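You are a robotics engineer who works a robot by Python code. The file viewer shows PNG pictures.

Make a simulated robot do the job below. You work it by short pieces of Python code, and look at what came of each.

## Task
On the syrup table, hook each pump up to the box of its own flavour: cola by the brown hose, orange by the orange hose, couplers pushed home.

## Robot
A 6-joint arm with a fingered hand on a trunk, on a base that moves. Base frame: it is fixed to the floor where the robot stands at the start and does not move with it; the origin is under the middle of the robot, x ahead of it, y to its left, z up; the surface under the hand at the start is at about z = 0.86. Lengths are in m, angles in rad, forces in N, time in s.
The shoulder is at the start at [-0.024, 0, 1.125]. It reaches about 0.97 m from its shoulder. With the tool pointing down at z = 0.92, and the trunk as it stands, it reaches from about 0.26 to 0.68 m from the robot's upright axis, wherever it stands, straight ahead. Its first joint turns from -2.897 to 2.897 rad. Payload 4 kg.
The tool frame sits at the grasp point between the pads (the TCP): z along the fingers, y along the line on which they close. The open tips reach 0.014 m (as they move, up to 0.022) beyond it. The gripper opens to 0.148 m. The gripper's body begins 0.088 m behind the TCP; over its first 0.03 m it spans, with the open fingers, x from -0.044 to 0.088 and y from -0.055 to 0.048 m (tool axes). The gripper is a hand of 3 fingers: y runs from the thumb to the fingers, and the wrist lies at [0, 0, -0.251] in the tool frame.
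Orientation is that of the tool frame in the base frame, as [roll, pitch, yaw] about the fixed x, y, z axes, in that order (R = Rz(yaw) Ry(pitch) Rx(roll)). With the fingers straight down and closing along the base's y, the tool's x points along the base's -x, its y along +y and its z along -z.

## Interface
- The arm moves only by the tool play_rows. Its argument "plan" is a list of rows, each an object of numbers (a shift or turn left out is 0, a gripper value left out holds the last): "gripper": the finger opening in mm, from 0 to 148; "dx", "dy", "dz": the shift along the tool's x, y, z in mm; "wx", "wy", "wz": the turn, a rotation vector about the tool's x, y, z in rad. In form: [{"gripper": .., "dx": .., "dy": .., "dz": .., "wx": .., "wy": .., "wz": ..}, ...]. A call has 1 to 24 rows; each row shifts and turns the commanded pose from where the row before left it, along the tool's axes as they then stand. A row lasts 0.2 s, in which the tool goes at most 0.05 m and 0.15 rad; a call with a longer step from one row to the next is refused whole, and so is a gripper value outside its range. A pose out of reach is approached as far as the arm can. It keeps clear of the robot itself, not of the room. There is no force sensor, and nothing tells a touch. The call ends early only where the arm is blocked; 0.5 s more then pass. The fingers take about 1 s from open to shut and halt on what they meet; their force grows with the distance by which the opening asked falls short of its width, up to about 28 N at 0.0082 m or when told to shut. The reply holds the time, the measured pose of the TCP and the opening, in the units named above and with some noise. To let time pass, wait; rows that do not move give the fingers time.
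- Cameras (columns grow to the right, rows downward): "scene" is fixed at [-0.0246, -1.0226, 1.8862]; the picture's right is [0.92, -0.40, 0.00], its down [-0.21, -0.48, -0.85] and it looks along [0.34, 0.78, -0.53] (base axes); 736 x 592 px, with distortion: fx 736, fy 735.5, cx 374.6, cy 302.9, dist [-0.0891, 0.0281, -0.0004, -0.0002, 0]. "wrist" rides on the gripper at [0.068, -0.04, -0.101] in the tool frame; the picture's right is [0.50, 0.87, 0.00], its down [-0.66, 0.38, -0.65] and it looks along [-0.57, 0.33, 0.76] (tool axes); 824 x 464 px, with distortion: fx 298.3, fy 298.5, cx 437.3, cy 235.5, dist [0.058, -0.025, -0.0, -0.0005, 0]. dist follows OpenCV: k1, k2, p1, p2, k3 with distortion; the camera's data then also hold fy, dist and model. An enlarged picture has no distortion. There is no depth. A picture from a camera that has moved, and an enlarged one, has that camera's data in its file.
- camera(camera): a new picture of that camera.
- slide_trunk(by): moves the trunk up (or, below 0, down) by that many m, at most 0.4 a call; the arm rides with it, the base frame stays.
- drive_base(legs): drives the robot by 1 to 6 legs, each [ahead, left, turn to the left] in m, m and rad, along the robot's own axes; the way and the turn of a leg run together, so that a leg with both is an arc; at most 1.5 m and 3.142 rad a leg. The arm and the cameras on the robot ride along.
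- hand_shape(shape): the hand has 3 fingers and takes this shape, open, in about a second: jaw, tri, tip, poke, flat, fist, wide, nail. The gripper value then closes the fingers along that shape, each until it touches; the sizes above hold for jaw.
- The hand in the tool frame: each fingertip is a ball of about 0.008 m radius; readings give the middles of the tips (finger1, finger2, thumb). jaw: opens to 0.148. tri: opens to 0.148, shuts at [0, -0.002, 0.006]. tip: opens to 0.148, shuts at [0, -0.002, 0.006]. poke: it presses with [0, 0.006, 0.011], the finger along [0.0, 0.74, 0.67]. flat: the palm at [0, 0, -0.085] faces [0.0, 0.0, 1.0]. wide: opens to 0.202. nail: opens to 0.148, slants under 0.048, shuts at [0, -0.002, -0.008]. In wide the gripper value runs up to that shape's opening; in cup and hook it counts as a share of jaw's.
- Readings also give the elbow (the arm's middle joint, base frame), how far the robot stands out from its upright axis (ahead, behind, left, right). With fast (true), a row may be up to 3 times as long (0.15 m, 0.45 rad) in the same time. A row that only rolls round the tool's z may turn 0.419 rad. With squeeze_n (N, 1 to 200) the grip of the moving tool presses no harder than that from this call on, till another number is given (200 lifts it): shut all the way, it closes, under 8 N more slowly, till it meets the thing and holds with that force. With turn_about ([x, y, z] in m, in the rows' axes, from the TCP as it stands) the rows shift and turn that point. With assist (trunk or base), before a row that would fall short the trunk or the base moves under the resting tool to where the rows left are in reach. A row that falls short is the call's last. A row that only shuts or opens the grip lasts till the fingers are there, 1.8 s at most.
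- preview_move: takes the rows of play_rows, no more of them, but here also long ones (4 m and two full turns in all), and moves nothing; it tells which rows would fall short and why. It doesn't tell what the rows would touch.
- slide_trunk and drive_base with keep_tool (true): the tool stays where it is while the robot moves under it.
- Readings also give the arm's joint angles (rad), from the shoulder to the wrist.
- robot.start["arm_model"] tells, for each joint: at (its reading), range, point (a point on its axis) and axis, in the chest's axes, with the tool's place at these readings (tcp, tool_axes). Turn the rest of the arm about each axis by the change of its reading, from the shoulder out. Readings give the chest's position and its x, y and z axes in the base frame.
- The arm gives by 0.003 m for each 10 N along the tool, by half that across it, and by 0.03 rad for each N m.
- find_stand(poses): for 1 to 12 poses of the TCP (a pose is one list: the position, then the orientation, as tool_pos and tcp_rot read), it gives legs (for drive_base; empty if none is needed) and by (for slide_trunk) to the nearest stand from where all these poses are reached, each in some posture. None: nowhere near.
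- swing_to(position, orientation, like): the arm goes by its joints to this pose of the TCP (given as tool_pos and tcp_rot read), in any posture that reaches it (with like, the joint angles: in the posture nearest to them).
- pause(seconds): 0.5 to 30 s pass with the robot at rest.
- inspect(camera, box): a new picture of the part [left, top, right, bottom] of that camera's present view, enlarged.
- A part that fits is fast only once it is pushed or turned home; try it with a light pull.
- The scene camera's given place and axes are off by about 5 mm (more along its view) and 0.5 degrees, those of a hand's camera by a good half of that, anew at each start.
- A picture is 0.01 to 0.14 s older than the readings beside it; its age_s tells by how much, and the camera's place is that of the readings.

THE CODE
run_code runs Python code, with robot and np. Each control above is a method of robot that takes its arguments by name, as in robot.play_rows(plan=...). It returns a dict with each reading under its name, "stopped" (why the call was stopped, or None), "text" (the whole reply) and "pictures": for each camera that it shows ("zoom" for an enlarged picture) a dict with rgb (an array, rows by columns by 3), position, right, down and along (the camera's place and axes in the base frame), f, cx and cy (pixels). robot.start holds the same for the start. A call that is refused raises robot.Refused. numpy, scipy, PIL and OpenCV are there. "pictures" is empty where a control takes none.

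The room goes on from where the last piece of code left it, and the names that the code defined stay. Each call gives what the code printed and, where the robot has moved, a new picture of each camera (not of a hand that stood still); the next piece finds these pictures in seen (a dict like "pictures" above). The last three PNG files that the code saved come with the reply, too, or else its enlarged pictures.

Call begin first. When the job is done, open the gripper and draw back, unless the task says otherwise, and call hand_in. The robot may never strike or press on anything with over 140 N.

Request:
begin()

```text
The code runs in /workdir/runs/start0.
time: 0.0
tool_pos: [0.3995, -0.0696, 1.1738]
tcp_rot: [3.141, 0.001, 3.141]
gripper_width: 0.148
shape: jaw
fingertips: [[0.0711, 0.0407, 0.0057], [-0.0707, 0.0411, 0.007], [0.0006, -0.0821, 0.0065]]
joint angles: [0.182, 0.005, 0.0, 1.737, 0.024, 1.269, -1.758]
elbow: [0.0656, -0.0077, 1.4901]
trunk travel left (down, up): [-0.275, 0.042]
robot x, y, heading: [-0.0012, 0.0007, 0.004]
stands out: [0.483, 0.278, 0.339, 0.26]
chest position: [-0.0541, -0.0001, 1.1288]
chest axes: [[0.9912, 0.0, -0.1322], [0.0, 1.0, 0.0], [0.1322, 0.0, 0.9912]]
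at 0 s; pictures: scene, wrist
```

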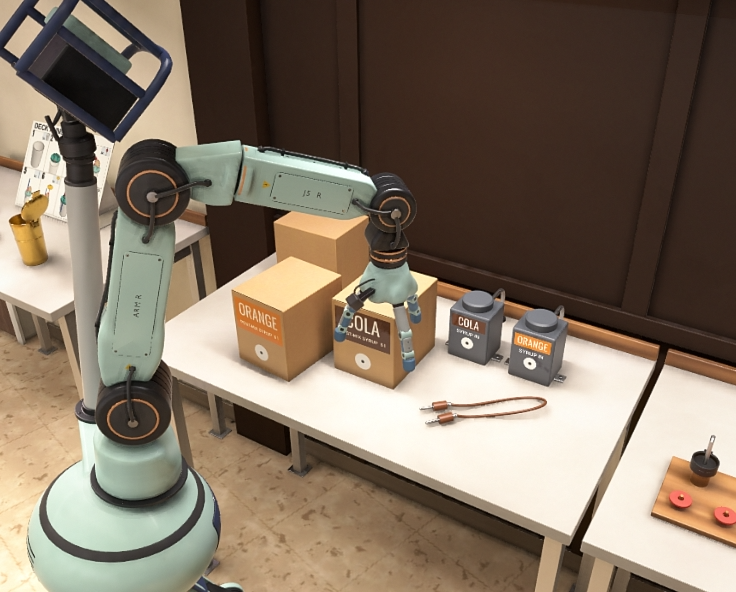

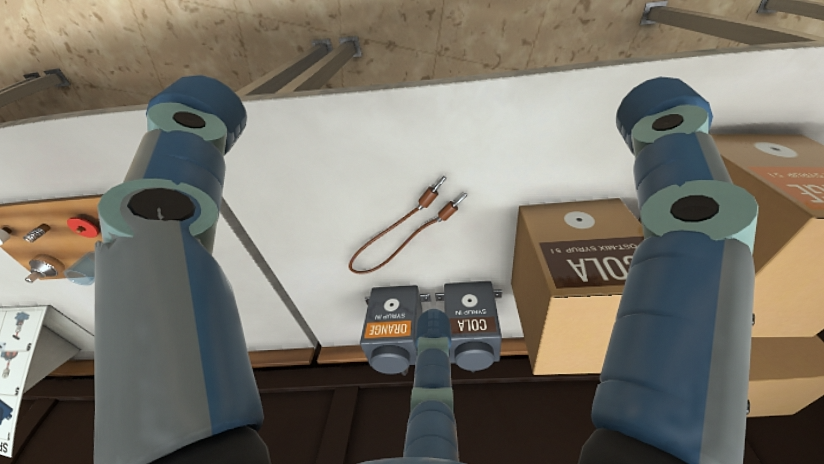

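```python
print(robot.start.keys())
print(robot.start['arm_model'])
for k,v in robot.start['pictures'].items():
    print(k,{a:b for a,b in v.items() if a!='rgb'})
r=robot.inspect(camera='scene',box=[400,270,600,440])
print(r['text'])
r=robot.inspect(camera='scene',box=[210,190,450,400])
r=robot.inspect(camera='scene',box=[0,150,300,400])
```

```text
dict_keys(['stopped', 'text', 'time', 'tool_pos', 'tcp_rot', 'gripper_width', 'shape', 'fingertips', 'joint angles', 'elbow', 'trunk travel left (down, up)', 'robot x, y, heading', 'stands out', 'chest position', 'chest axes', 'pictures', 'arm_model'])
{'at': [0.18134, 0.00593, 0.0, 1.7366, 0.02496, 1.26833, -1.75807], 'range': [[-2.86234, 2.86234], [-1.46608, 2.05949], [0.0, 0.0], [0.03491, 2.56563], [-2.86234, 2.86234], [-2.00713, 2.00713], [-3.00197, 3.00197]], 'point': [[0.03, 0.0, -0.1675], [0.03, 0.0, 0.0], [0.0307, -0.0001, 0.1123], [0.0696, -0.0073, 0.3742], [0.1831, -0.0281, 0.3927], [0.4109, -0.0698, 0.3526], [0.4202, -0.0698, 0.2832]], 'axis': [[0.0, 0.0, -1.0], [0.1804, 0.9836, 0.0], [0.0, 0.0, 0.0], [0.1804, 0.9836, 0.0], [0.9691, -0.1777, -0.1709], [0.1845, 0.9825, 0.0247], [0.1326, 0.0, -0.9912]], 'slides': [False, False, False, False, False, False, False], 'tcp': [0.4441, -0.0698, 0.1041], 'tool_axes': [[-0.9912, 0.0, -0.1326], [0.0, 1.0, 0.0], [0.1326, 0.0, -0.9912]]}
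scene {'position': array([-0.0246, -1.0226,  1.8862]), 'right': array([ 0.9164, -0.4004,  0.    ]), 'down': array([-0.2103, -0.4813, -0.851 ]), 'along': array([ 0.3407,  0.7798, -0.5252]), 'f': 736.0, 'cx': 374.6, 'cy': 302.9, 'fy': 735.5, 'dist': array([-0.0891,  0.0281, -0.0004, -0.0002,  0.    ]), 'model': 'radial', 'age_s': 0.117}
wrist {'position': array([ 0.3305, -0.1096,  1.2752]), 'right': array([-0.4998,  0.8661,  0.0016]), 'down': array([0.6555, 0.377 , 0.6543]), 'along': array([ 0.5661,  0.3281, -0.7562]), 'f': 298.3, 'cx': 437.3, 'cy': 235.5, 'fy': 298.5, 'dist': array([ 0.058 , -0.025 , -0.    , -0.0005,  0.    ]), 'model': 'radial', 'age_s': 0.042}
3.42 times; it has an f, cx and cy of its own
at 0 s; pictures: 002_zoom.png, 003_zoom.png, 004_zoom.png
```

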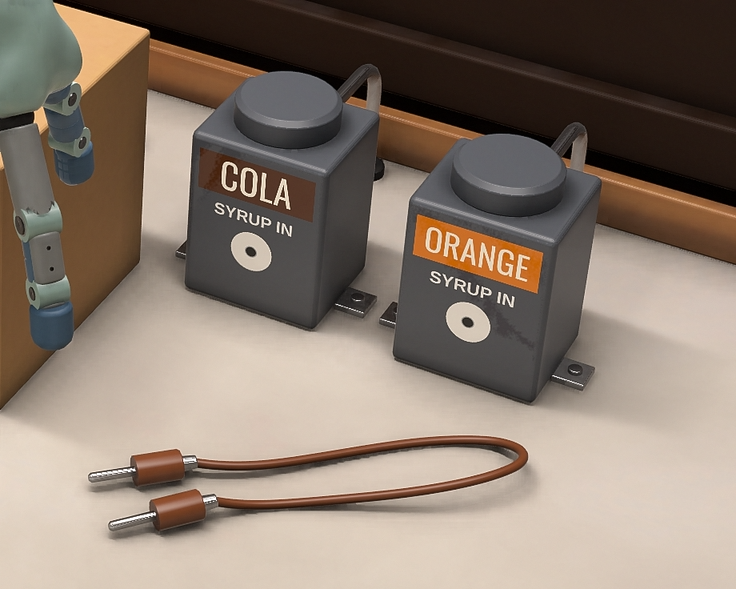

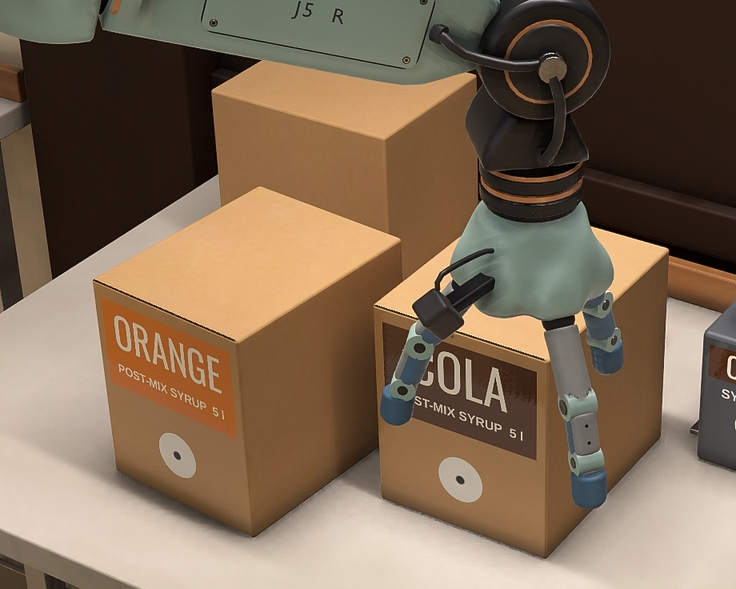

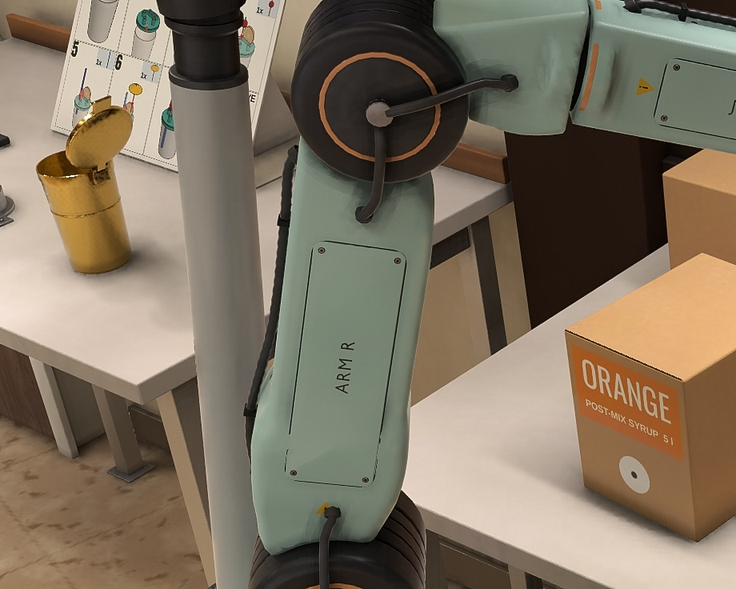

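```python
import cv2, json
from PIL import Image
from scipy.spatial.transform import Rotation as Rot
def save(p,name,scale=1):
    im=Image.fromarray(p['rgb'] if isinstance(p,dict) else p)
    if scale!=1: im=im.resize((int(im.width*scale),int(im.height*scale)),Image.LANCZOS)
    im.save(name)
def ray(p,u,v):
    K=np.array([[p['f'],0,p['cx']],[0,p.get('fy',p['f']),p['cy']],[0,0,1.]])
    d=p.get('dist',None)
    d=np.zeros(5) if d is None else np.array(d,float)
    xy=cv2.undistortPoints(np.array([[[u,v]]],float),K,d)[0,0]
    r=xy[0]*np.array(p['right'])+xy[1]*np.array(p['down'])+np.array(p['along'])
    return np.array(p['position']),r/np.linalg.norm(r)
def onz(p,u,v,z):
    o,r=ray(p,u,v); return o+r*(z-o[2])/r[2]
def proj(p,X):
    X=np.atleast_2d(np.array(X,float))-np.array(p['position'])
    c=np.stack([X@np.array(p['right']),X@np.array(p['down']),X@np.array(p['along'])],1)
    K=np.array([[p['f'],0,p['cx']],[0,p.get('fy',p['f']),p['cy']],[0,0,1.]])
    d=p.get('dist',None)
    d=np.zeros(5) if d is None else np.array(d,float)
    return cv2.projectPoints(c,np.zeros(3),np.zeros(3),K,d)[0][:,0]
def tri(obs):
    A=np.zeros((3,3));b=np.zeros(3)
    rs=[ray(*o) for o in obs]
    for o,r in rs:
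        M=np.eye(3)-np.outer(r,r);A+=M;b+=M@o
    X=np.linalg.solve(A,b)
    return X,[float(np.linalg.norm(np.cross(X-o,r))) for o,r in rs]
S0=robot.start['pictures']['scene'];W0=robot.start['pictures']['wrist']
r=robot.inspect(camera='wrist',box=[330,150,630,400]); Z=r['pictures']['zoom']; print({a:b for a,b in Z.items() if a!='rgb'})
r=robot.inspect(camera='wrist',box=[600,100,824,464])
print(onz(S0,420,408,0.865),onz(S0,427,423,0.865),onz(W0,446,178,0.865),onz(W0,466,193,0.865))
print(tri([(S0,420,409),(W0,466,193)]),tri([(S0,426,424),(W0,446,177)]))
print(tri([(S0,465,343),(W0,469,300)]),tri([(S0,529,363),(W0,392,305)]),tri([(S0,362,361),(W0,579,219)]),tri([(S0,262,352),(W0,774,151)]))
```

```text
{'position': array([ 0.3305, -0.1096,  1.2752]), 'right': array([-0.4998,  0.8661,  0.0016]), 'down': array([0.6555, 0.377 , 0.6543]), 'along': array([ 0.5661,  0.3281, -0.7562]), 'f': 555.7, 'cx': 334.8, 'cy': 158.2, 'age_s': 0.042}
[0.55495528 0.06016659 0.865     ] [0.54655163 0.01056642 0.865     ] [0.52842886 0.02103141 0.865     ] [0.53578016 0.06322231 0.865     ]
(array([0.55252648, 0.07022686, 0.8499664 ]), [0.008289198539228748, 0.008289198539228793]) (array([0.54553094, 0.02681098, 0.84453143]), [0.007981347044026588, 0.007981347044026423])
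(array([0.74917919, 0.2109728 , 0.88335507]), [0.0013664429234241918, 0.0013664429234238997]) (array([0.83754996, 0.07250721, 0.89075561]), [0.001673714703322766, 0.001673714703322703]) (array([0.47795294, 0.22221776, 0.90380713]), [0.009458886288830634, 0.009458886288830454]) (array([0.27598912, 0.29220068, 0.94744422]), [0.006085430789278942, 0.006085430789278867])
at 0 s; pictures: 005_zoom.png, 006_zoom.png
```

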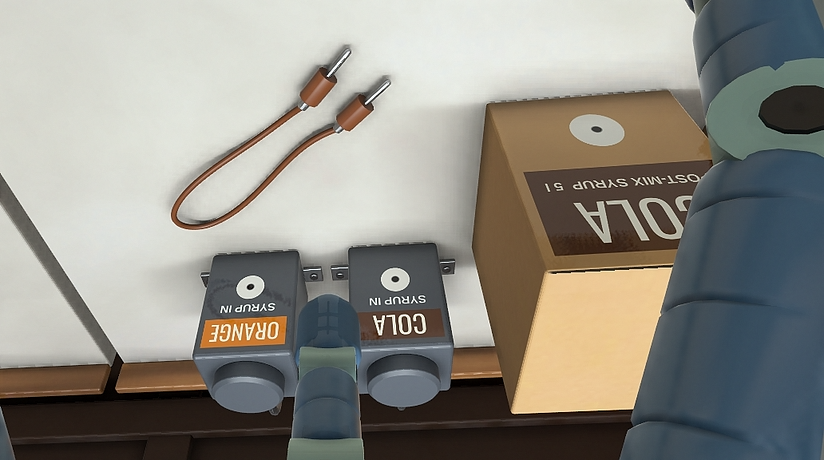

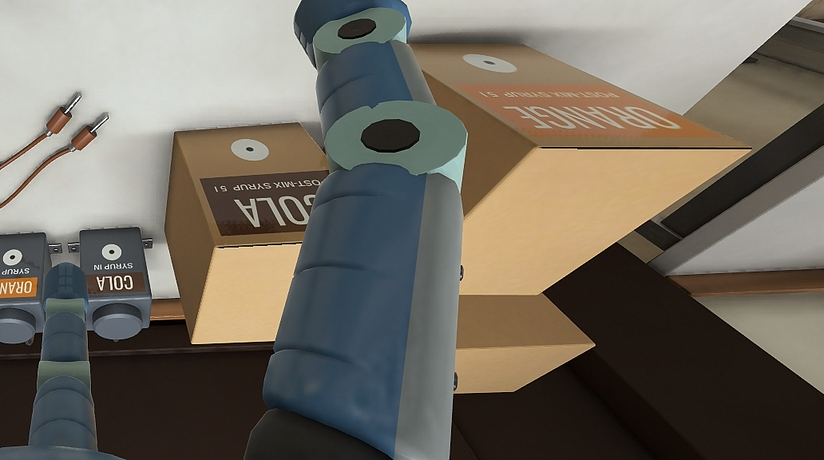

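```python
state={'r':robot.start}
def upd(r):
    state['r']=r; return r
def pose(r=None):
    r=r or state['r']
    return np.array(r['tool_pos'],float),Rot.from_euler('xyz',r['tcp_rot']).as_matrix()
def rows_to(p0,R0,p1,R1,step=0.04,ang=0.12,grip=None):
    rv=Rot.from_matrix(R0.T@R1).as_rotvec()
    n=max(1,int(np.ceil(np.linalg.norm(p1-p0)/step)),int(np.ceil(np.linalg.norm(rv)/ang)))
    rows=[];R=R0.copy()
    for i in range(n):
        d=R.T@((p1-p0)/n)*1000; w=rv/n
        row=dict(dx=float(d[0]),dy=float(d[1]),dz=float(d[2]),wx=float(w[0]),wy=float(w[1]),wz=float(w[2]))
        if grip is not None: row['gripper']=grip
        rows.append(row); R=R@Rot.from_rotvec(w).as_matrix()
    return rows
def brief(r):
    print('t',r['time'],'pos',r['tool_pos'],'rot',r['tcp_rot'],'w',r['gripper_width'],'q',r['joint angles'],'stopped',r['stopped'])
def play(rows,**kw):
    for i in range(0,len(rows),24):
        r=upd(robot.play_rows(plan=rows[i:i+24],**kw))
        if r['stopped']: print('STOP',r['text']); break
    return r
def move(p1,R1=None,step=0.04,ang=0.12,grip=None,quiet=False,**kw):
    p0,R0=pose()
    if R1 is None:R1=R0
    r=play(rows_to(p0,R0,np.array(p1,float),R1,step,ang,grip),**kw)
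    if not quiet: brief(r)
    return r
def prev(p1,R1=None):
    p0,R0=pose()
    if R1 is None:R1=R0
    r=robot.preview_move(plan=rows_to(p0,R0,np.array(p1,float),R1,0.08,0.25)[:24]); print(r['text']); return r
def Rz(a): return Rot.from_euler('z',a).as_matrix()
Rdown=np.diag([-1.,1,-1])
def eul(R): return Rot.from_matrix(R).as_euler('xyz').tolist()
# box corners
for nm,uv in dict(orFL=(232,290),orFR=(281,312),orBR=(340,275),orBL=(291,257),third1=(274,219),third2=(335,235)).items():
    print(nm,onz(S0,*uv,1.06))
for uv in [(239,357),(289,381),(335,369),(392,388),(434,346),(163,325),(170,366),(569,538),(660,362),(273,256)]:
    print(uv,onz(S0,*uv,0.86))
prev([0.42,0.2,1.3],Rz(0.3)@Rdown)
```

```text
orFL [0.24463296 0.37981039 1.06      ]
orFR [0.31681294 0.24939387 1.06      ]
orBR [0.48761461 0.34664159 1.06      ]
orBL [0.41229699 0.47466866 1.06      ]
third1 [0.43720963 0.69538037 1.06      ]
third2 [0.55037955 0.54228254 1.06      ]
(239, 357) [0.24721937 0.40544459 0.86      ]
(289, 381) [0.32786906 0.26935556 0.86      ]
(335, 369) [0.43997268 0.27014333 0.86      ]
(392, 388) [0.53148545 0.15289647 0.86      ]
(434, 346) [0.69340562 0.26072139 0.86      ]
(163, 325) [0.10382054 0.61855156 0.86      ]
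(170, 366) [0.08831018 0.4346759  0.86      ]
(569, 538) [ 0.63895028 -0.3617932   0.86      ]
(660, 362) [ 1.15577591 -0.01625921  0.86      ]
(273, 256) [0.47099882 0.86470198 0.86      ]
every row is in reach
fingertips at the last pose, as now bent (base frame): [[0.34, 0.218, 1.294], [0.476, 0.26, 1.294], [0.444, 0.122, 1.294]]
at 0 s; pictures: scene, wrist
```

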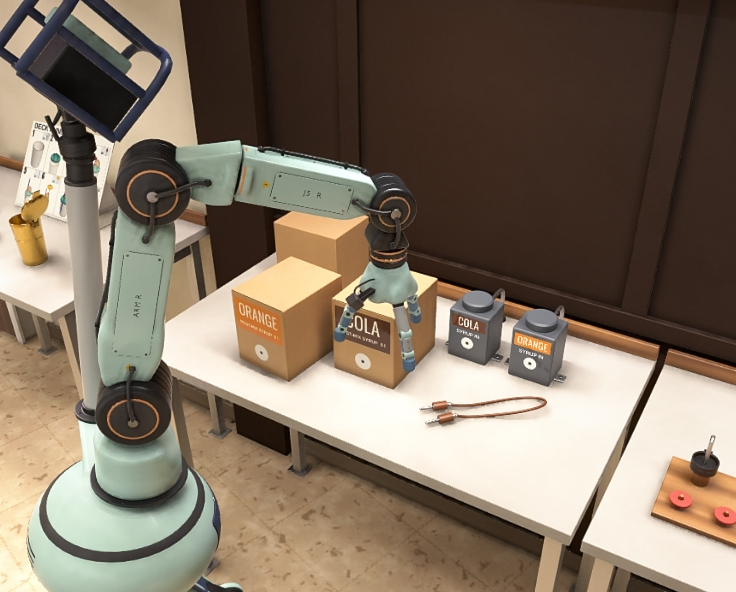

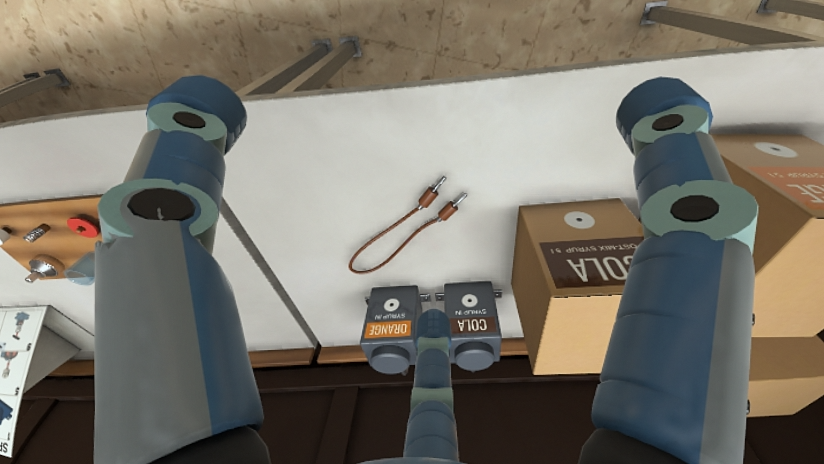

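```python
move([0.40,0.0,1.3])
move([0.40,0.35,1.33],Rz(0.3)@Rdown)
```

```text
t 1.4 pos [0.3977, -0.0001, 1.2976] rot [-3.14, 0.002, 3.141] w 0.148 q [-0.003, -0.021, 0.0, 1.408, -0.002, 1.621, -1.567] stopped None
t 3.9 pos [0.4014, 0.3491, 1.3326] rot [3.139, 0.002, -2.839] w 0.148 q [-0.77, 0.539, 0.0, 0.497, -0.101, 2.005, -1.15] stopped None
at 4 s; pictures: scene, wrist
```

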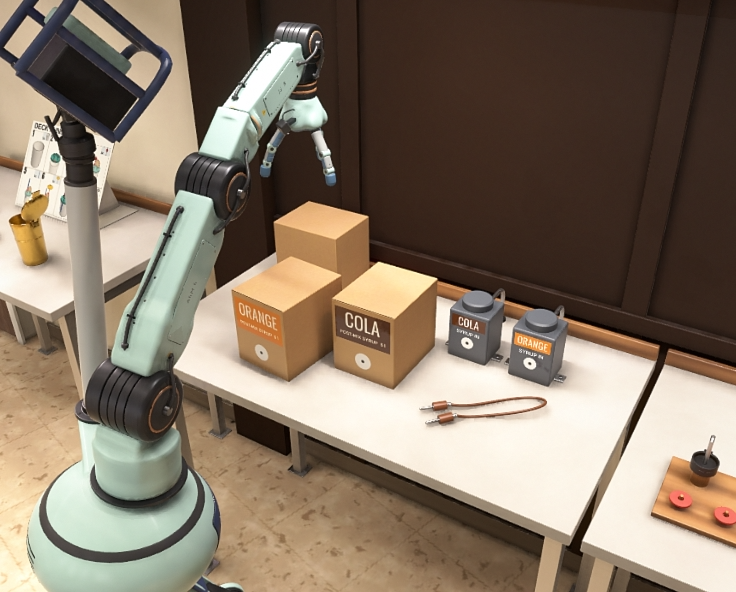

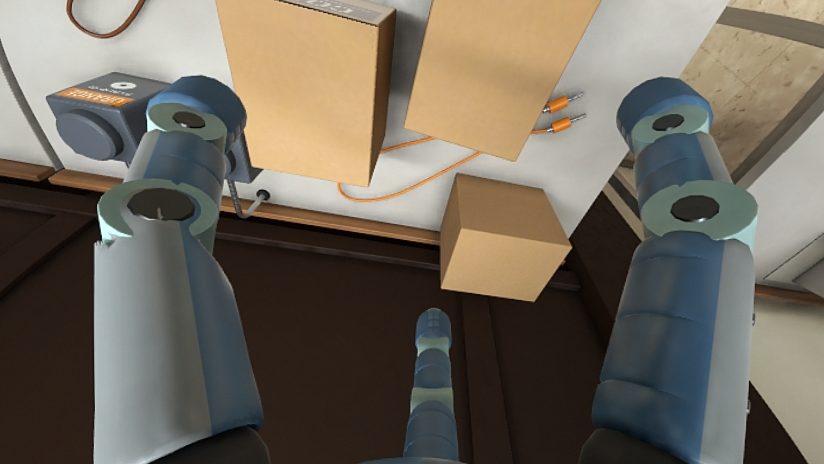

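```python
W1=seen['wrist'];S1=seen['scene']
r=robot.inspect(camera='wrist',box=[320,50,620,250]); Z1=r['pictures']['zoom']
for uv in [(583,94),(557,105),(585,116),(561,125),(340,190),(480,153),(459,174),(543,189),(572,246)]:
    print(uv,onz(W1,*uv,0.865))
prev([0.30,0.55,1.28],Rz(0.3)@Rdown)
```

```text
(583, 94) [0.26950289 0.58542236 0.865     ]
(557, 105) [0.31133365 0.57108519 0.865     ]
(585, 116) [0.28338488 0.62415665 0.865     ]
(561, 125) [0.32310905 0.60924796 0.865     ]
(340, 190) [0.75065961 0.40925612 0.865     ]
(480, 153) [0.46863662 0.54971551 0.865     ]
(459, 174) [0.53044528 0.55728945 0.865     ]
(543, 189) [0.41863267 0.71216257 0.865     ]
(572, 246) [0.45167215 0.9152988  0.865     ]
would fall short: row 2, 3 (row 2: joint 5 at its end (1 is at the shoulder); short by 0.068 m and 0.0 rad; no clear posture reaches the last pose from here; it does with the base 0.0 m ahead and 0.2 to the left; it does with the tool turned by [0.157, -0.506, 0.0] rad about the base axes; with assist the robot looks for a place from which the rows are in reach)
fingertips at the last pose, as now bent (base frame): [[0.221, 0.57, 1.274], [0.357, 0.611, 1.274], [0.325, 0.473, 1.274]]
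at 4 s; pictures: scene, wrist, 012_zoom.png
```

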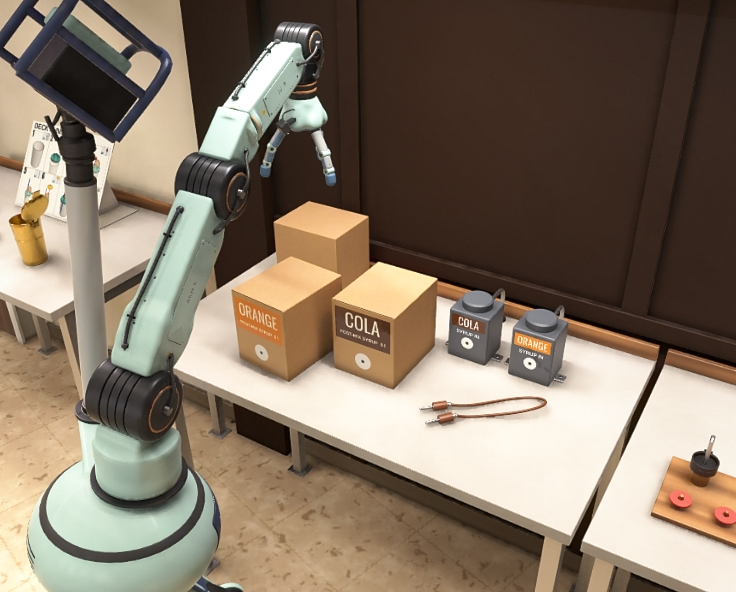

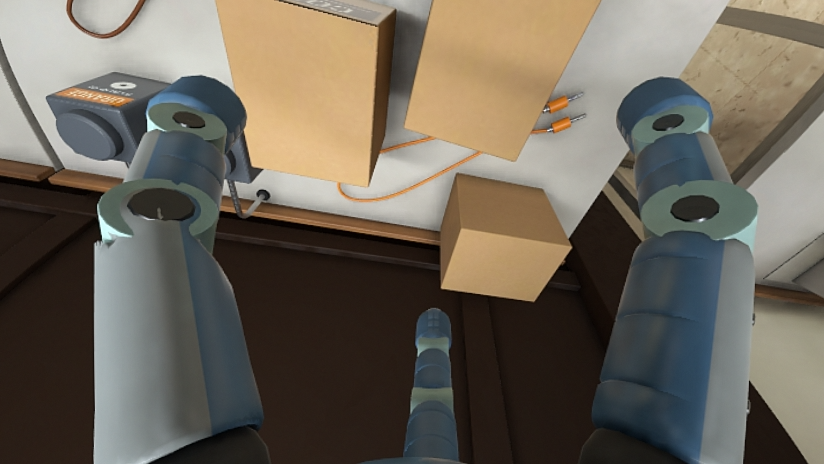

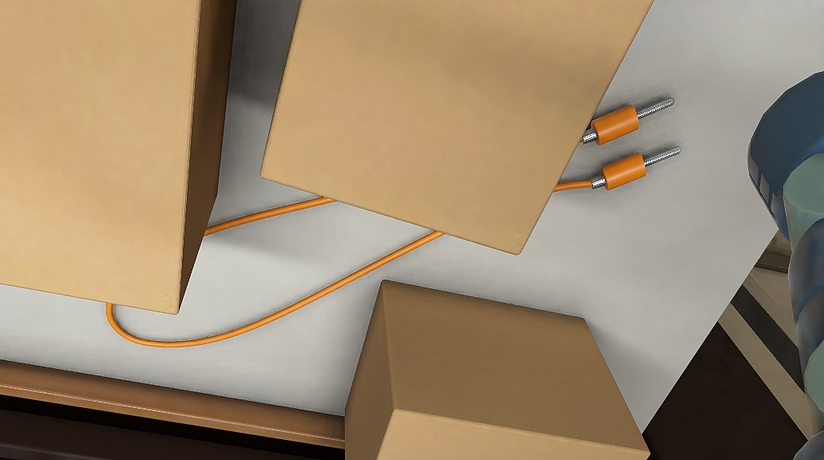

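```python
move([0.42,0.0,1.2],Rdown)
for sh in ['jaw','tri','tip','nail']:
    upd(robot.hand_shape(shape=sh))
    for g in [80,50,35,20,10,0]:
        r=play([dict(gripper=g)])
        print(sh,g,r['gripper_width'],np.round(np.array(r['fingertips'])*1000).astype(int).tolist())
        if g==20:
            p=robot.camera(camera='wrist')['pictures']['wrist']; 
            q=robot.inspect(camera='scene',box=[330,200,470,380])['pictures']['zoom']
            a=p['rgb'];b=cv2.resize(q['rgb'],(int(q['rgb'].shape[1]*464/q['rgb'].shape[0]),464))
            if sh!='tri': save(np.hstack([a,b]),f'sh_{sh}.png')
```

```text
t 6.4 pos [0.4189, -0.002, 1.199] rot [-3.139, -0.002, 3.138] w 0.148 q [0.003, 0.033, 0.0, 1.621, -0.002, 1.354, -1.573] stopped None
jaw 80 0.0785 [[40, 22, 6], [-40, 23, 6], [0, -48, 6]]
jaw 50 0.0464 [[22, 14, 5], [-22, 14, 4], [0, -30, 5]]
jaw 35 0.0344 [[19, 12, 5], [-19, 11, 5], [0, -24, 5]]
jaw 20 0.0198 [[12, 7, 4], [-12, 7, 4], [-1, -15, 5]]
jaw 10 0.0122 [[6, 3, 4], [-6, 3, 3], [0, -10, 3]]
jaw 0 0.0003 [[5, 4, 6], [-5, 3, 6], [0, -6, 6]]
tri 80 0.0793 [[41, 24, 6], [-41, 23, 5], [0, -48, 7]]
tri 50 0.0494 [[28, 17, 6], [-28, 16, 5], [0, -33, 7]]
tri 35 0.0341 [[19, 10, 5], [-19, 12, 6], [0, -24, 5]]
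tri 20 0.0174 [[14, 8, 6], [-15, 7, 6], [0, -18, 6]]
tri 10 0.0106 [[10, 6, 6], [-10, 6, 6], [0, -12, 6]]
tri 0 0.0 [[5, 4, 4], [-6, 3, 6], [0, -6, 5]]
tip 80 0.0719 [[36, 21, 5], [-36, 20, 5], [-1, -46, 6]]
tip 50 0.0423 [[19, 12, 4], [-20, 11, 2], [0, -26, 4]]
tip 35 0.0344 [[21, 13, 5], [-21, 13, 6], [-1, -25, 6]]
tip 20 0.0185 [[8, 5, 2], [-8, 3, 3], [0, -10, 3]]
tip 10 0.0098 [[9, 5, 5], [-10, 5, 5], [0, -12, 6]]
tip 0 0.0 [[5, 4, 6], [-5, 4, 6], [0, -5, 6]]
nail 80 0.0736 [[36, 21, 6], [-37, 21, 6], [0, -46, 6]]
nail 50 0.0503 [[28, 16, -8], [-28, 16, -7], [0, -33, -7]]
nail 35 0.0355 [[21, 11, -10], [-20, 12, -10], [0, -24, -9]]
nail 20 0.0185 [[15, 9, -8], [-14, 9, -8], [0, -18, -8]]
nail 10 0.0093 [[11, 6, -8], [-11, 6, -8], [1, -12, -8]]
nail 0 0.0 [[6, 4, -8], [-6, 4, -8], [0, -6, -10]]
at 41 s; pictures: scene, wrist, sh_jaw.png, sh_tip.png, sh_nail.png
```

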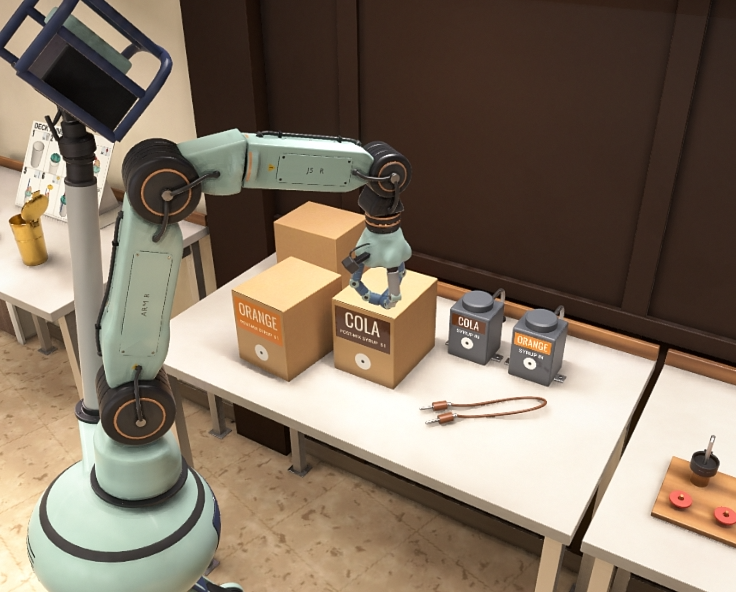

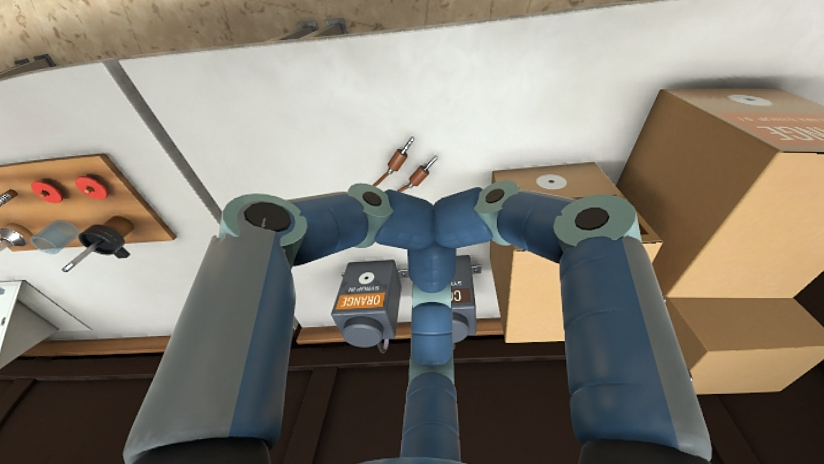

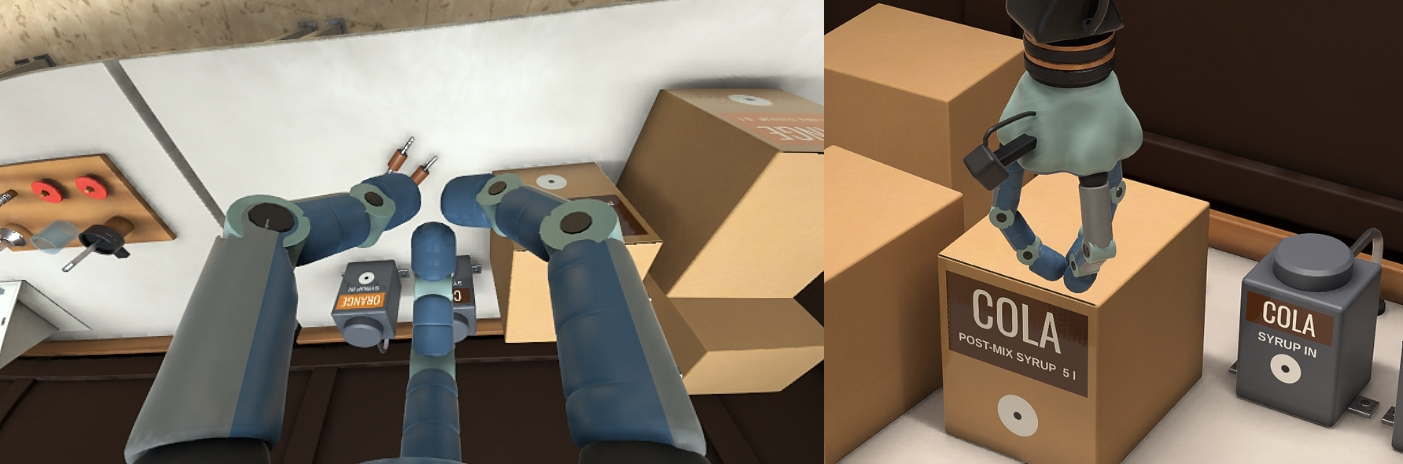

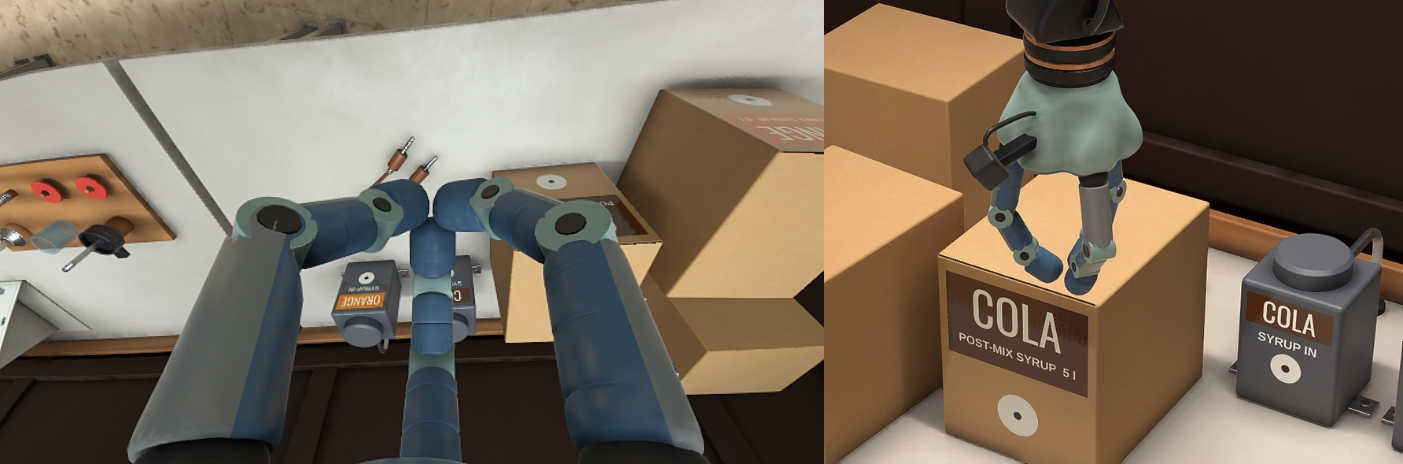

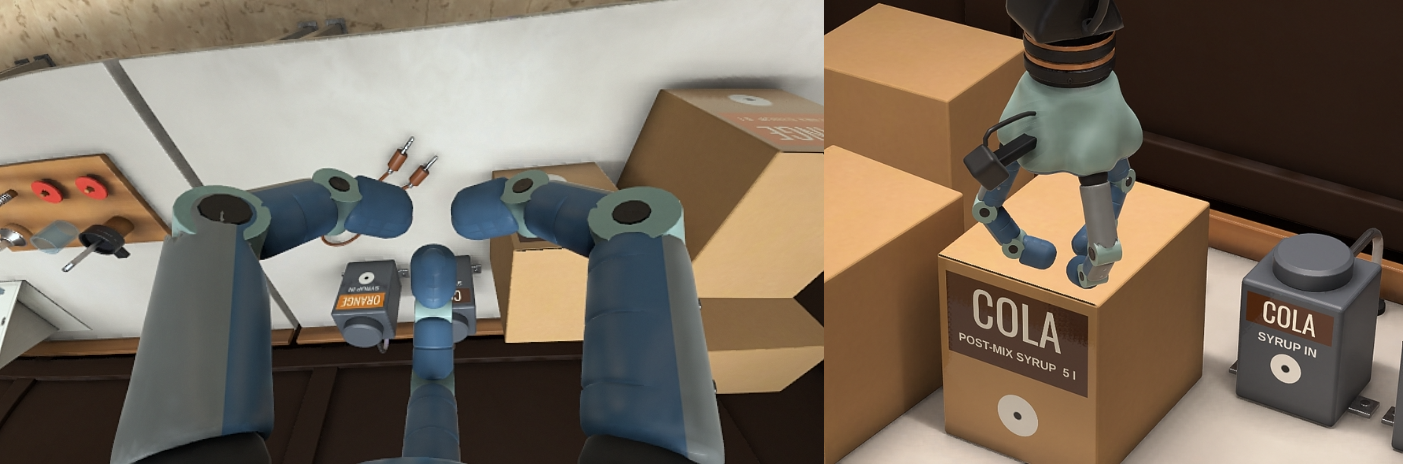

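```python
upd(robot.hand_shape(shape='jaw'))
shots={}
def shot(name,box=None,cam='wrist'):
    r=robot.camera(camera=cam) if box is None else robot.inspect(camera=cam,box=[int(round(b)) for b in box])
    p=r['pictures'][cam if box is None else 'zoom']
    p=dict(p); p['cam']=cam
    if 'tool_pos' in r: p['tool']=pose(r)
    else: p['tool']=pose()
    shots[name]=p
    return p
move([0.50,-0.02,1.0],Rdown)
p=shot('a1'); print(proj(p,[[0.55,0.045,0.865]]))
u,v=proj(p,[[0.55,0.04,0.865]])[0]
z=shot('a1z',[u-90,v-55,u+90,v+55])
print(robot.camera(camera='wrist').keys())
```

```text
t 43.4 pos [0.4987, -0.0167, 0.999] rot [3.138, -0.004, -3.141] w 0.1478 q [0.035, 0.408, 0.0, 1.674, 0.01, 0.932, -1.613] stopped None
[[466.75746408 195.92282752]]
dict_keys(['stopped', 'text', 'taken', 'pictures'])
at 43 s; pictures: scene, wrist, 056_zoom.png
```

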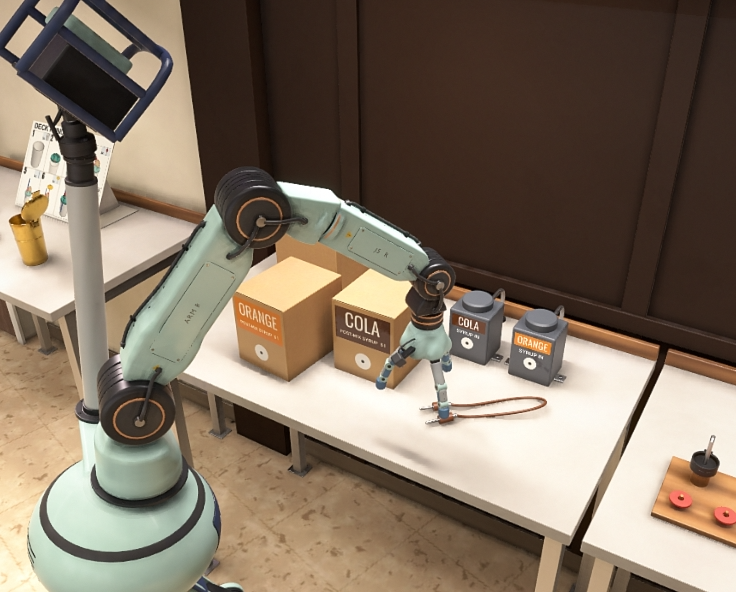

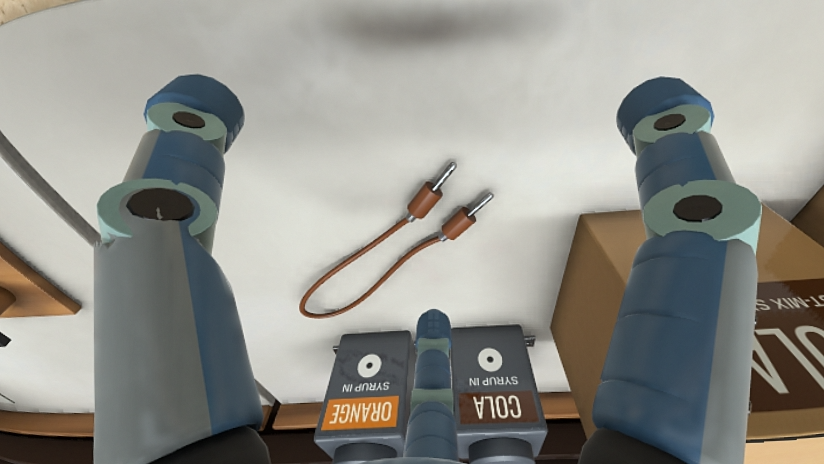

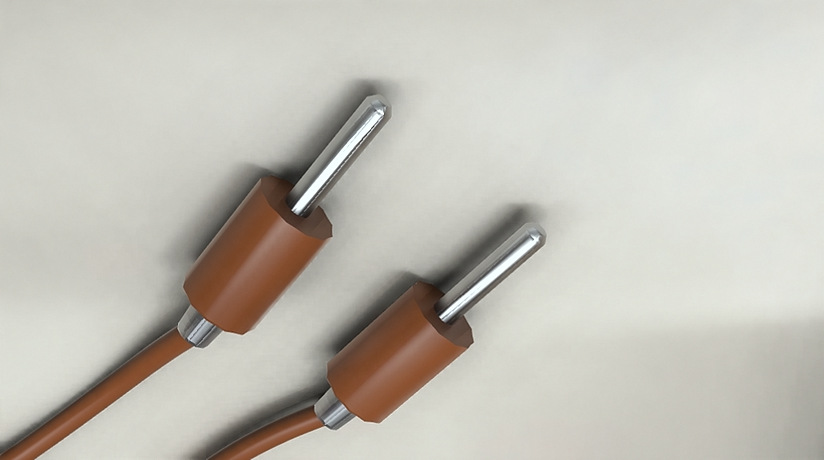

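```python
for i in range(4):
    r=robot.camera(camera='wrist'); p=r['pictures']['wrist']; print(r['taken'],p['position'],p['along'],p['right'])
for i in range(3):
    r=upd(robot.pause(seconds=0.5)); brief(r)
print(r['text'])
z=shot('t',[489-30,359-17,489+30,359+17]); print({a:b for a,b in z.items() if a!='rgb'})
z=shot('t',[369-70,365-40,369+70,365+40]); print({a:b for a,b in z.items() if a!='rgb'})
```

```text
[ 0.4307 -0.0575  1.1004] [ 0.5635  0.3311 -0.7569] [-0.4998  0.8661  0.0068]
 [ 0.4307 -0.0575  1.1004] [ 0.5635  0.3311 -0.7569] [-0.4998  0.8661  0.0068]
 [ 0.4307 -0.0575  1.1004] [ 0.5635  0.3311 -0.7569] [-0.4998  0.8661  0.0068]
 [ 0.4307 -0.0575  1.1004] [ 0.5635  0.3311 -0.7569] [-0.4998  0.8661  0.0068]
t 43.9 pos [0.4982, -0.0166, 0.9995] rot [3.138, -0.002, -3.141] w 0.1478 q [0.035, 0.405, 0.0, 1.676, 0.01, 0.93, -1.611] stopped None
t 44.5 pos [0.4984, -0.0174, 0.9997] rot [3.138, -0.002, -3.141] w 0.1478 q [0.035, 0.405, 0.0, 1.676, 0.01, 0.93, -1.611] stopped None
t 45.0 pos [0.4984, -0.0174, 0.9997] rot [3.138, -0.002, -3.141] w 0.1478 q [0.035, 0.405, 0.0, 1.676, 0.01, 0.93, -1.611] stopped None
time: 45.0
tool_pos: [0.4984, -0.0174, 0.9997]
tcp_rot: [3.138, -0.002, -3.141]
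gripper_width: 0.1478
shape: jaw
fingertips: [[0.0706, 0.0413, 0.0064], [-0.0714, 0.0411, 0.0061], [-0.0005, -0.0826, 0.0056]]
joint angles: [0.035, 0.405, 0.0, 1.676, 0.01, 0.93, -1.611]
elbow: [0.2013, -0.0082, 1.4268]
trunk travel left (down, up): [-0.275, 0.042]
robot x, y, heading: [-0.0012, 0.0007, 0.004]
stands out: [0.581, 0.278, 0.339, 0.26]
chest position: [-0.0532, 0.0004, 1.1297]
chest axes: [[0.9912, 0.0, -0.1322], [0.0, 1.0, 0.0], [0.1322, 0.0, 0.9912]]
{'position': array([ 0.4305, -0.0569,  1.1022]), 'right': array([-0.4997,  0.8662,  0.0051]), 'down': array([0.6569, 0.3752, 0.654 ]), 'along': array([ 0.5646,  0.3301, -0.7564]), 'f': 3331.1, 'cx': -159.8, 'cy': -1133.3, 'age_s': 0.025, 'cam': 'wrist', 'tool': (array([ 0.4984, -0.0174,  0.9997]), array([[-9.99997824e-01, -5.85464445e-04, -2.00211460e-03],
       [-5.92652370e-04,  9.99993375e-01,  3.59145993e-03],
       [ 1.99999867e-03,  3.59263868e-03, -9.99991546e-01]]))}
{'position': array([ 0.4305, -0.0569,  1.1022]), 'right': array([-0.4997,  0.8662,  0.0051]), 'down': array([0.6569, 0.3752, 0.654 ]), 'along': array([ 0.5646,  0.3301, -0.7564]), 'f': 1743.0, 'cx': 804.7, 'cy': -514.9, 'age_s': 0.025, 'cam': 'wrist', 'tool': (array([ 0.4984, -0.0174,  0.9997]), array([[-9.99997824e-01, -5.85464445e-04, -2.00211460e-03],
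       [-5.92652370e-04,  9.99993375e-01,  3.59145993e-03],
       [ 1.99999867e-03,  3.59263868e-03, -9.99991546e-01]]))}
at 45 s; pictures: scene, wrist, 066_zoom.png, 067_zoom.png
```

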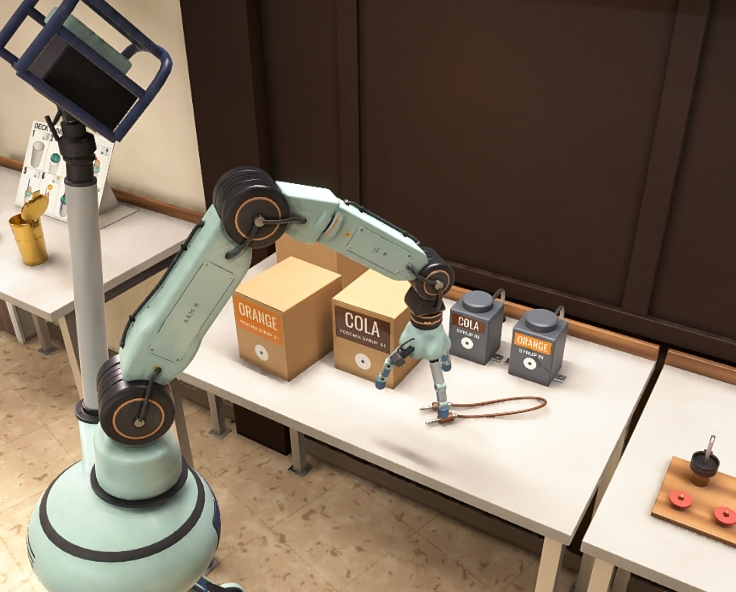

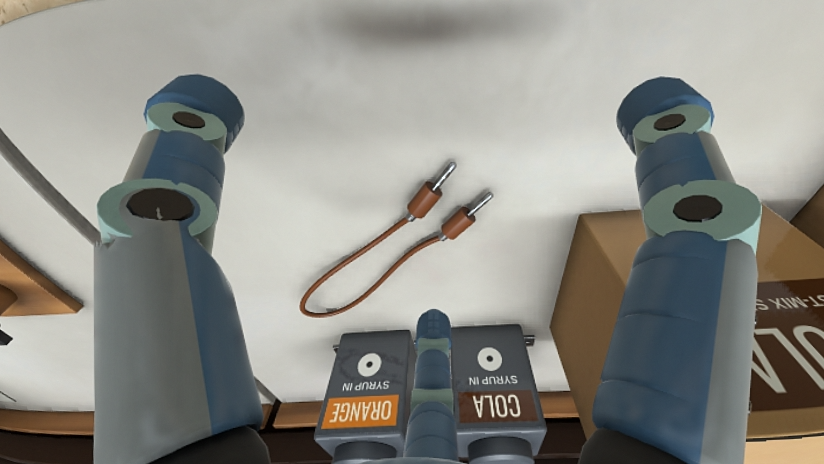

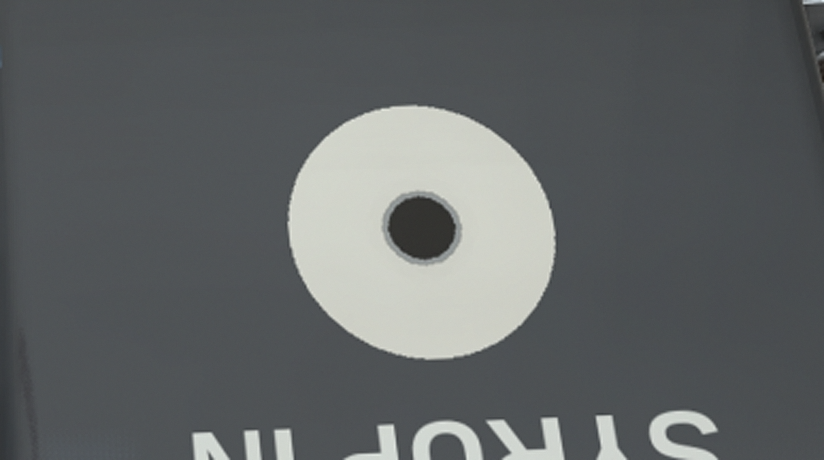

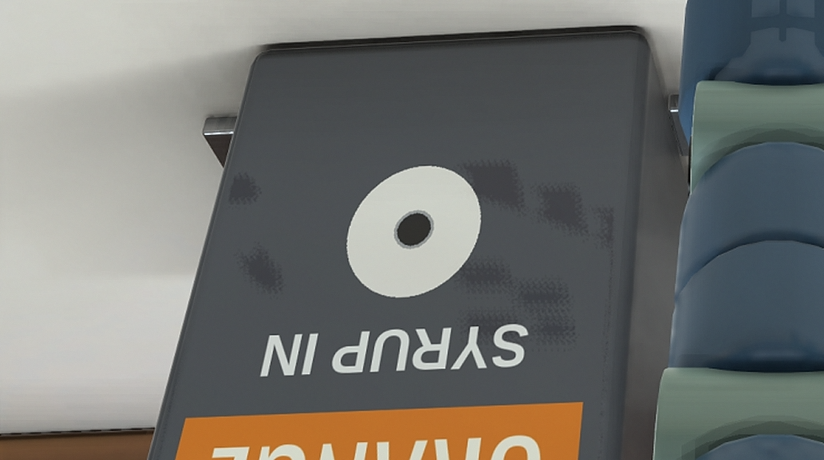

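```python
def find_socket(img):
    g=img.astype(float); mn=g.min(2); mx=g.max(2)
    H,Wd=mn.shape; best=None
    mnb=cv2.GaussianBlur(mn,(0,0),1.0)
    for th in [150,130,110,170,90]:
        m=(mnb>th).astype(np.uint8)
        cs,hi=cv2.findContours(m,cv2.RETR_CCOMP,cv2.CHAIN_APPROX_NONE)
        for i,c in enumerate(cs):
            if hi[0][i][3]!=-1 or len(c)<60: continue
            ch=hi[0][i][2]; kids=[]
            while ch!=-1: kids.append(cs[ch]); ch=hi[0][ch][0]
            kids=[k for k in kids if len(k)>15]
            if not kids: continue
            k=max(kids,key=cv2.contourArea)
            e=cv2.fitEllipse(c); ek=cv2.fitEllipse(k)
            A=cv2.contourArea(c); Ae=np.pi*e[1][0]*e[1][1]/4
            ratio=np.sqrt(cv2.contourArea(k)/A)
            if abs(A/Ae-1)<0.02 and 0.15<ratio<0.36 and np.hypot(e[0][0]-ek[0][0],e[0][1]-ek[0][1])<0.08*e[1][1]:
                if best is None or A>best['A']*1.2: best=dict(A=A,c=np.array(ek[0]),e=e,outer=c[:,0].astype(float),inner=k[:,0].astype(float),ratio=ratio)
        if best: break
    return best
sock0=dict(cp=np.array([0.75,0.21,0.90]),op=np.array([0.83,0.08,0.90]),cb=np.array([0.48,0.21,0.905]),ob=np.array([0.28,0.32,0.91]))
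obs=[]
def look_sockets(names,tag,S=None):
    S=S or sock0
    p=shot(tag)
    for n in names:
        d=(S[n]-p['position'])@p['along']
        if d<0.05: continue
        u,v=proj(p,[S[n]])[0]
        if not(20<u<804 and 15<v<449): continue
        h=max(40,0.045/d*298); w=h*824/464
        box=[max(0,u-w),max(0,v-h),min(824,u+w),min(464,v+h)]
        z=shot('tmp',box); f=find_socket(z['rgb'])
        if f is None: print(tag,n,'none'); continue
        o=dict(tag=tag,name=n,cam={k:v for k,v in z.items() if k!='rgb'},**f); obs.append(o)
        print(tag,n,np.round(f['c'],1),round(f['ratio'],3))
look_sockets(['cp','op'],'c0')
def Rtool(yaw,tilt=0,tiltdir=0):
    # tool down, yawed; then tilted so fingers point toward azimuth tiltdir
    ax=np.array([np.sin(tiltdir),-np.cos(tiltdir),0])
    return Rot.from_rotvec(ax*tilt).as_matrix()@Rz(yaw)@Rdown
views=[([0.60,0.0,0.98],Rtool(0.0)),([0.62,-0.06,1.0],Rtool(0.6)),([0.60,0.02,1.02],Rtool(-0.6)),([0.42,-0.02,1.0],Rtool(0.5)),([0.40,0.05,1.0],Rtool(0.9,0.3,0.8))]
for i,(pp,RR) in enumerate(views):
    move(pp,RR); upd(robot.pause(seconds=0.6)); look_sockets(['cp','op','cb','ob'],f'c{i+1}')
```

```text
c0 cp [423.7 208. ] 0.279
c0 op [356.2 228.9] 0.273
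t 46.0 pos [0.6005, 0.0009, 0.9807] rot [-3.14, -0.005, -3.139] w 0.1478 q [-0.002, 0.689, 0.0, 1.213, -0.002, 1.11, -1.567] stopped None
c1 cp [464.2 180. ] 0.286
c1 op [354.6 213.2] 0.293
t 47.9 pos [0.6207, -0.06, 1.0008] rot [-3.141, -0.006, -2.54] w 0.1478 q [0.096, 0.745, 0.0, 1.047, 0.01, 1.222, -2.271] stopped None
c2 cp none
c2 op [412.8 204.7] 0.289
c2 cb none
t 50.9 pos [0.601, 0.0203, 1.019] rot [3.136, 0.007, 2.538] w 0.1478 q [-0.033, 0.644, 0.0, 1.183, -0.003, 1.173, -0.934] stopped None
c3 cp [393.3 146.2] 0.31
c3 op [330.2 218. ] 0.279
t 54.0 pos [0.4202, -0.019, 1.0006] rot [3.136, -0.003, -2.635] w 0.1478 q [0.049, 0.234, 0.0, 1.962, 0.012, 0.819, -2.133] stopped None
c4 cp [417. 218.] 0.296
c4 op none
c4 cb [486.3 270.9] 0.213
c4 ob none
t 55.9 pos [0.3989, 0.0485, 1.002] rot [-3.104, 0.298, -2.243] w 0.1478 q [0.01, 0.091, 0.0, 2.222, 0.435, 0.52, -2.836] stopped None
c5 cp none
c5 op [276.8 185.9] 0.286
c5 cb [468.2 293. ] 0.224
c5 ob [460.8 295.1] 0.222
at 57 s; pictures: scene, wrist, 099_zoom.png, 100_zoom.png, 101_zoom.png
```

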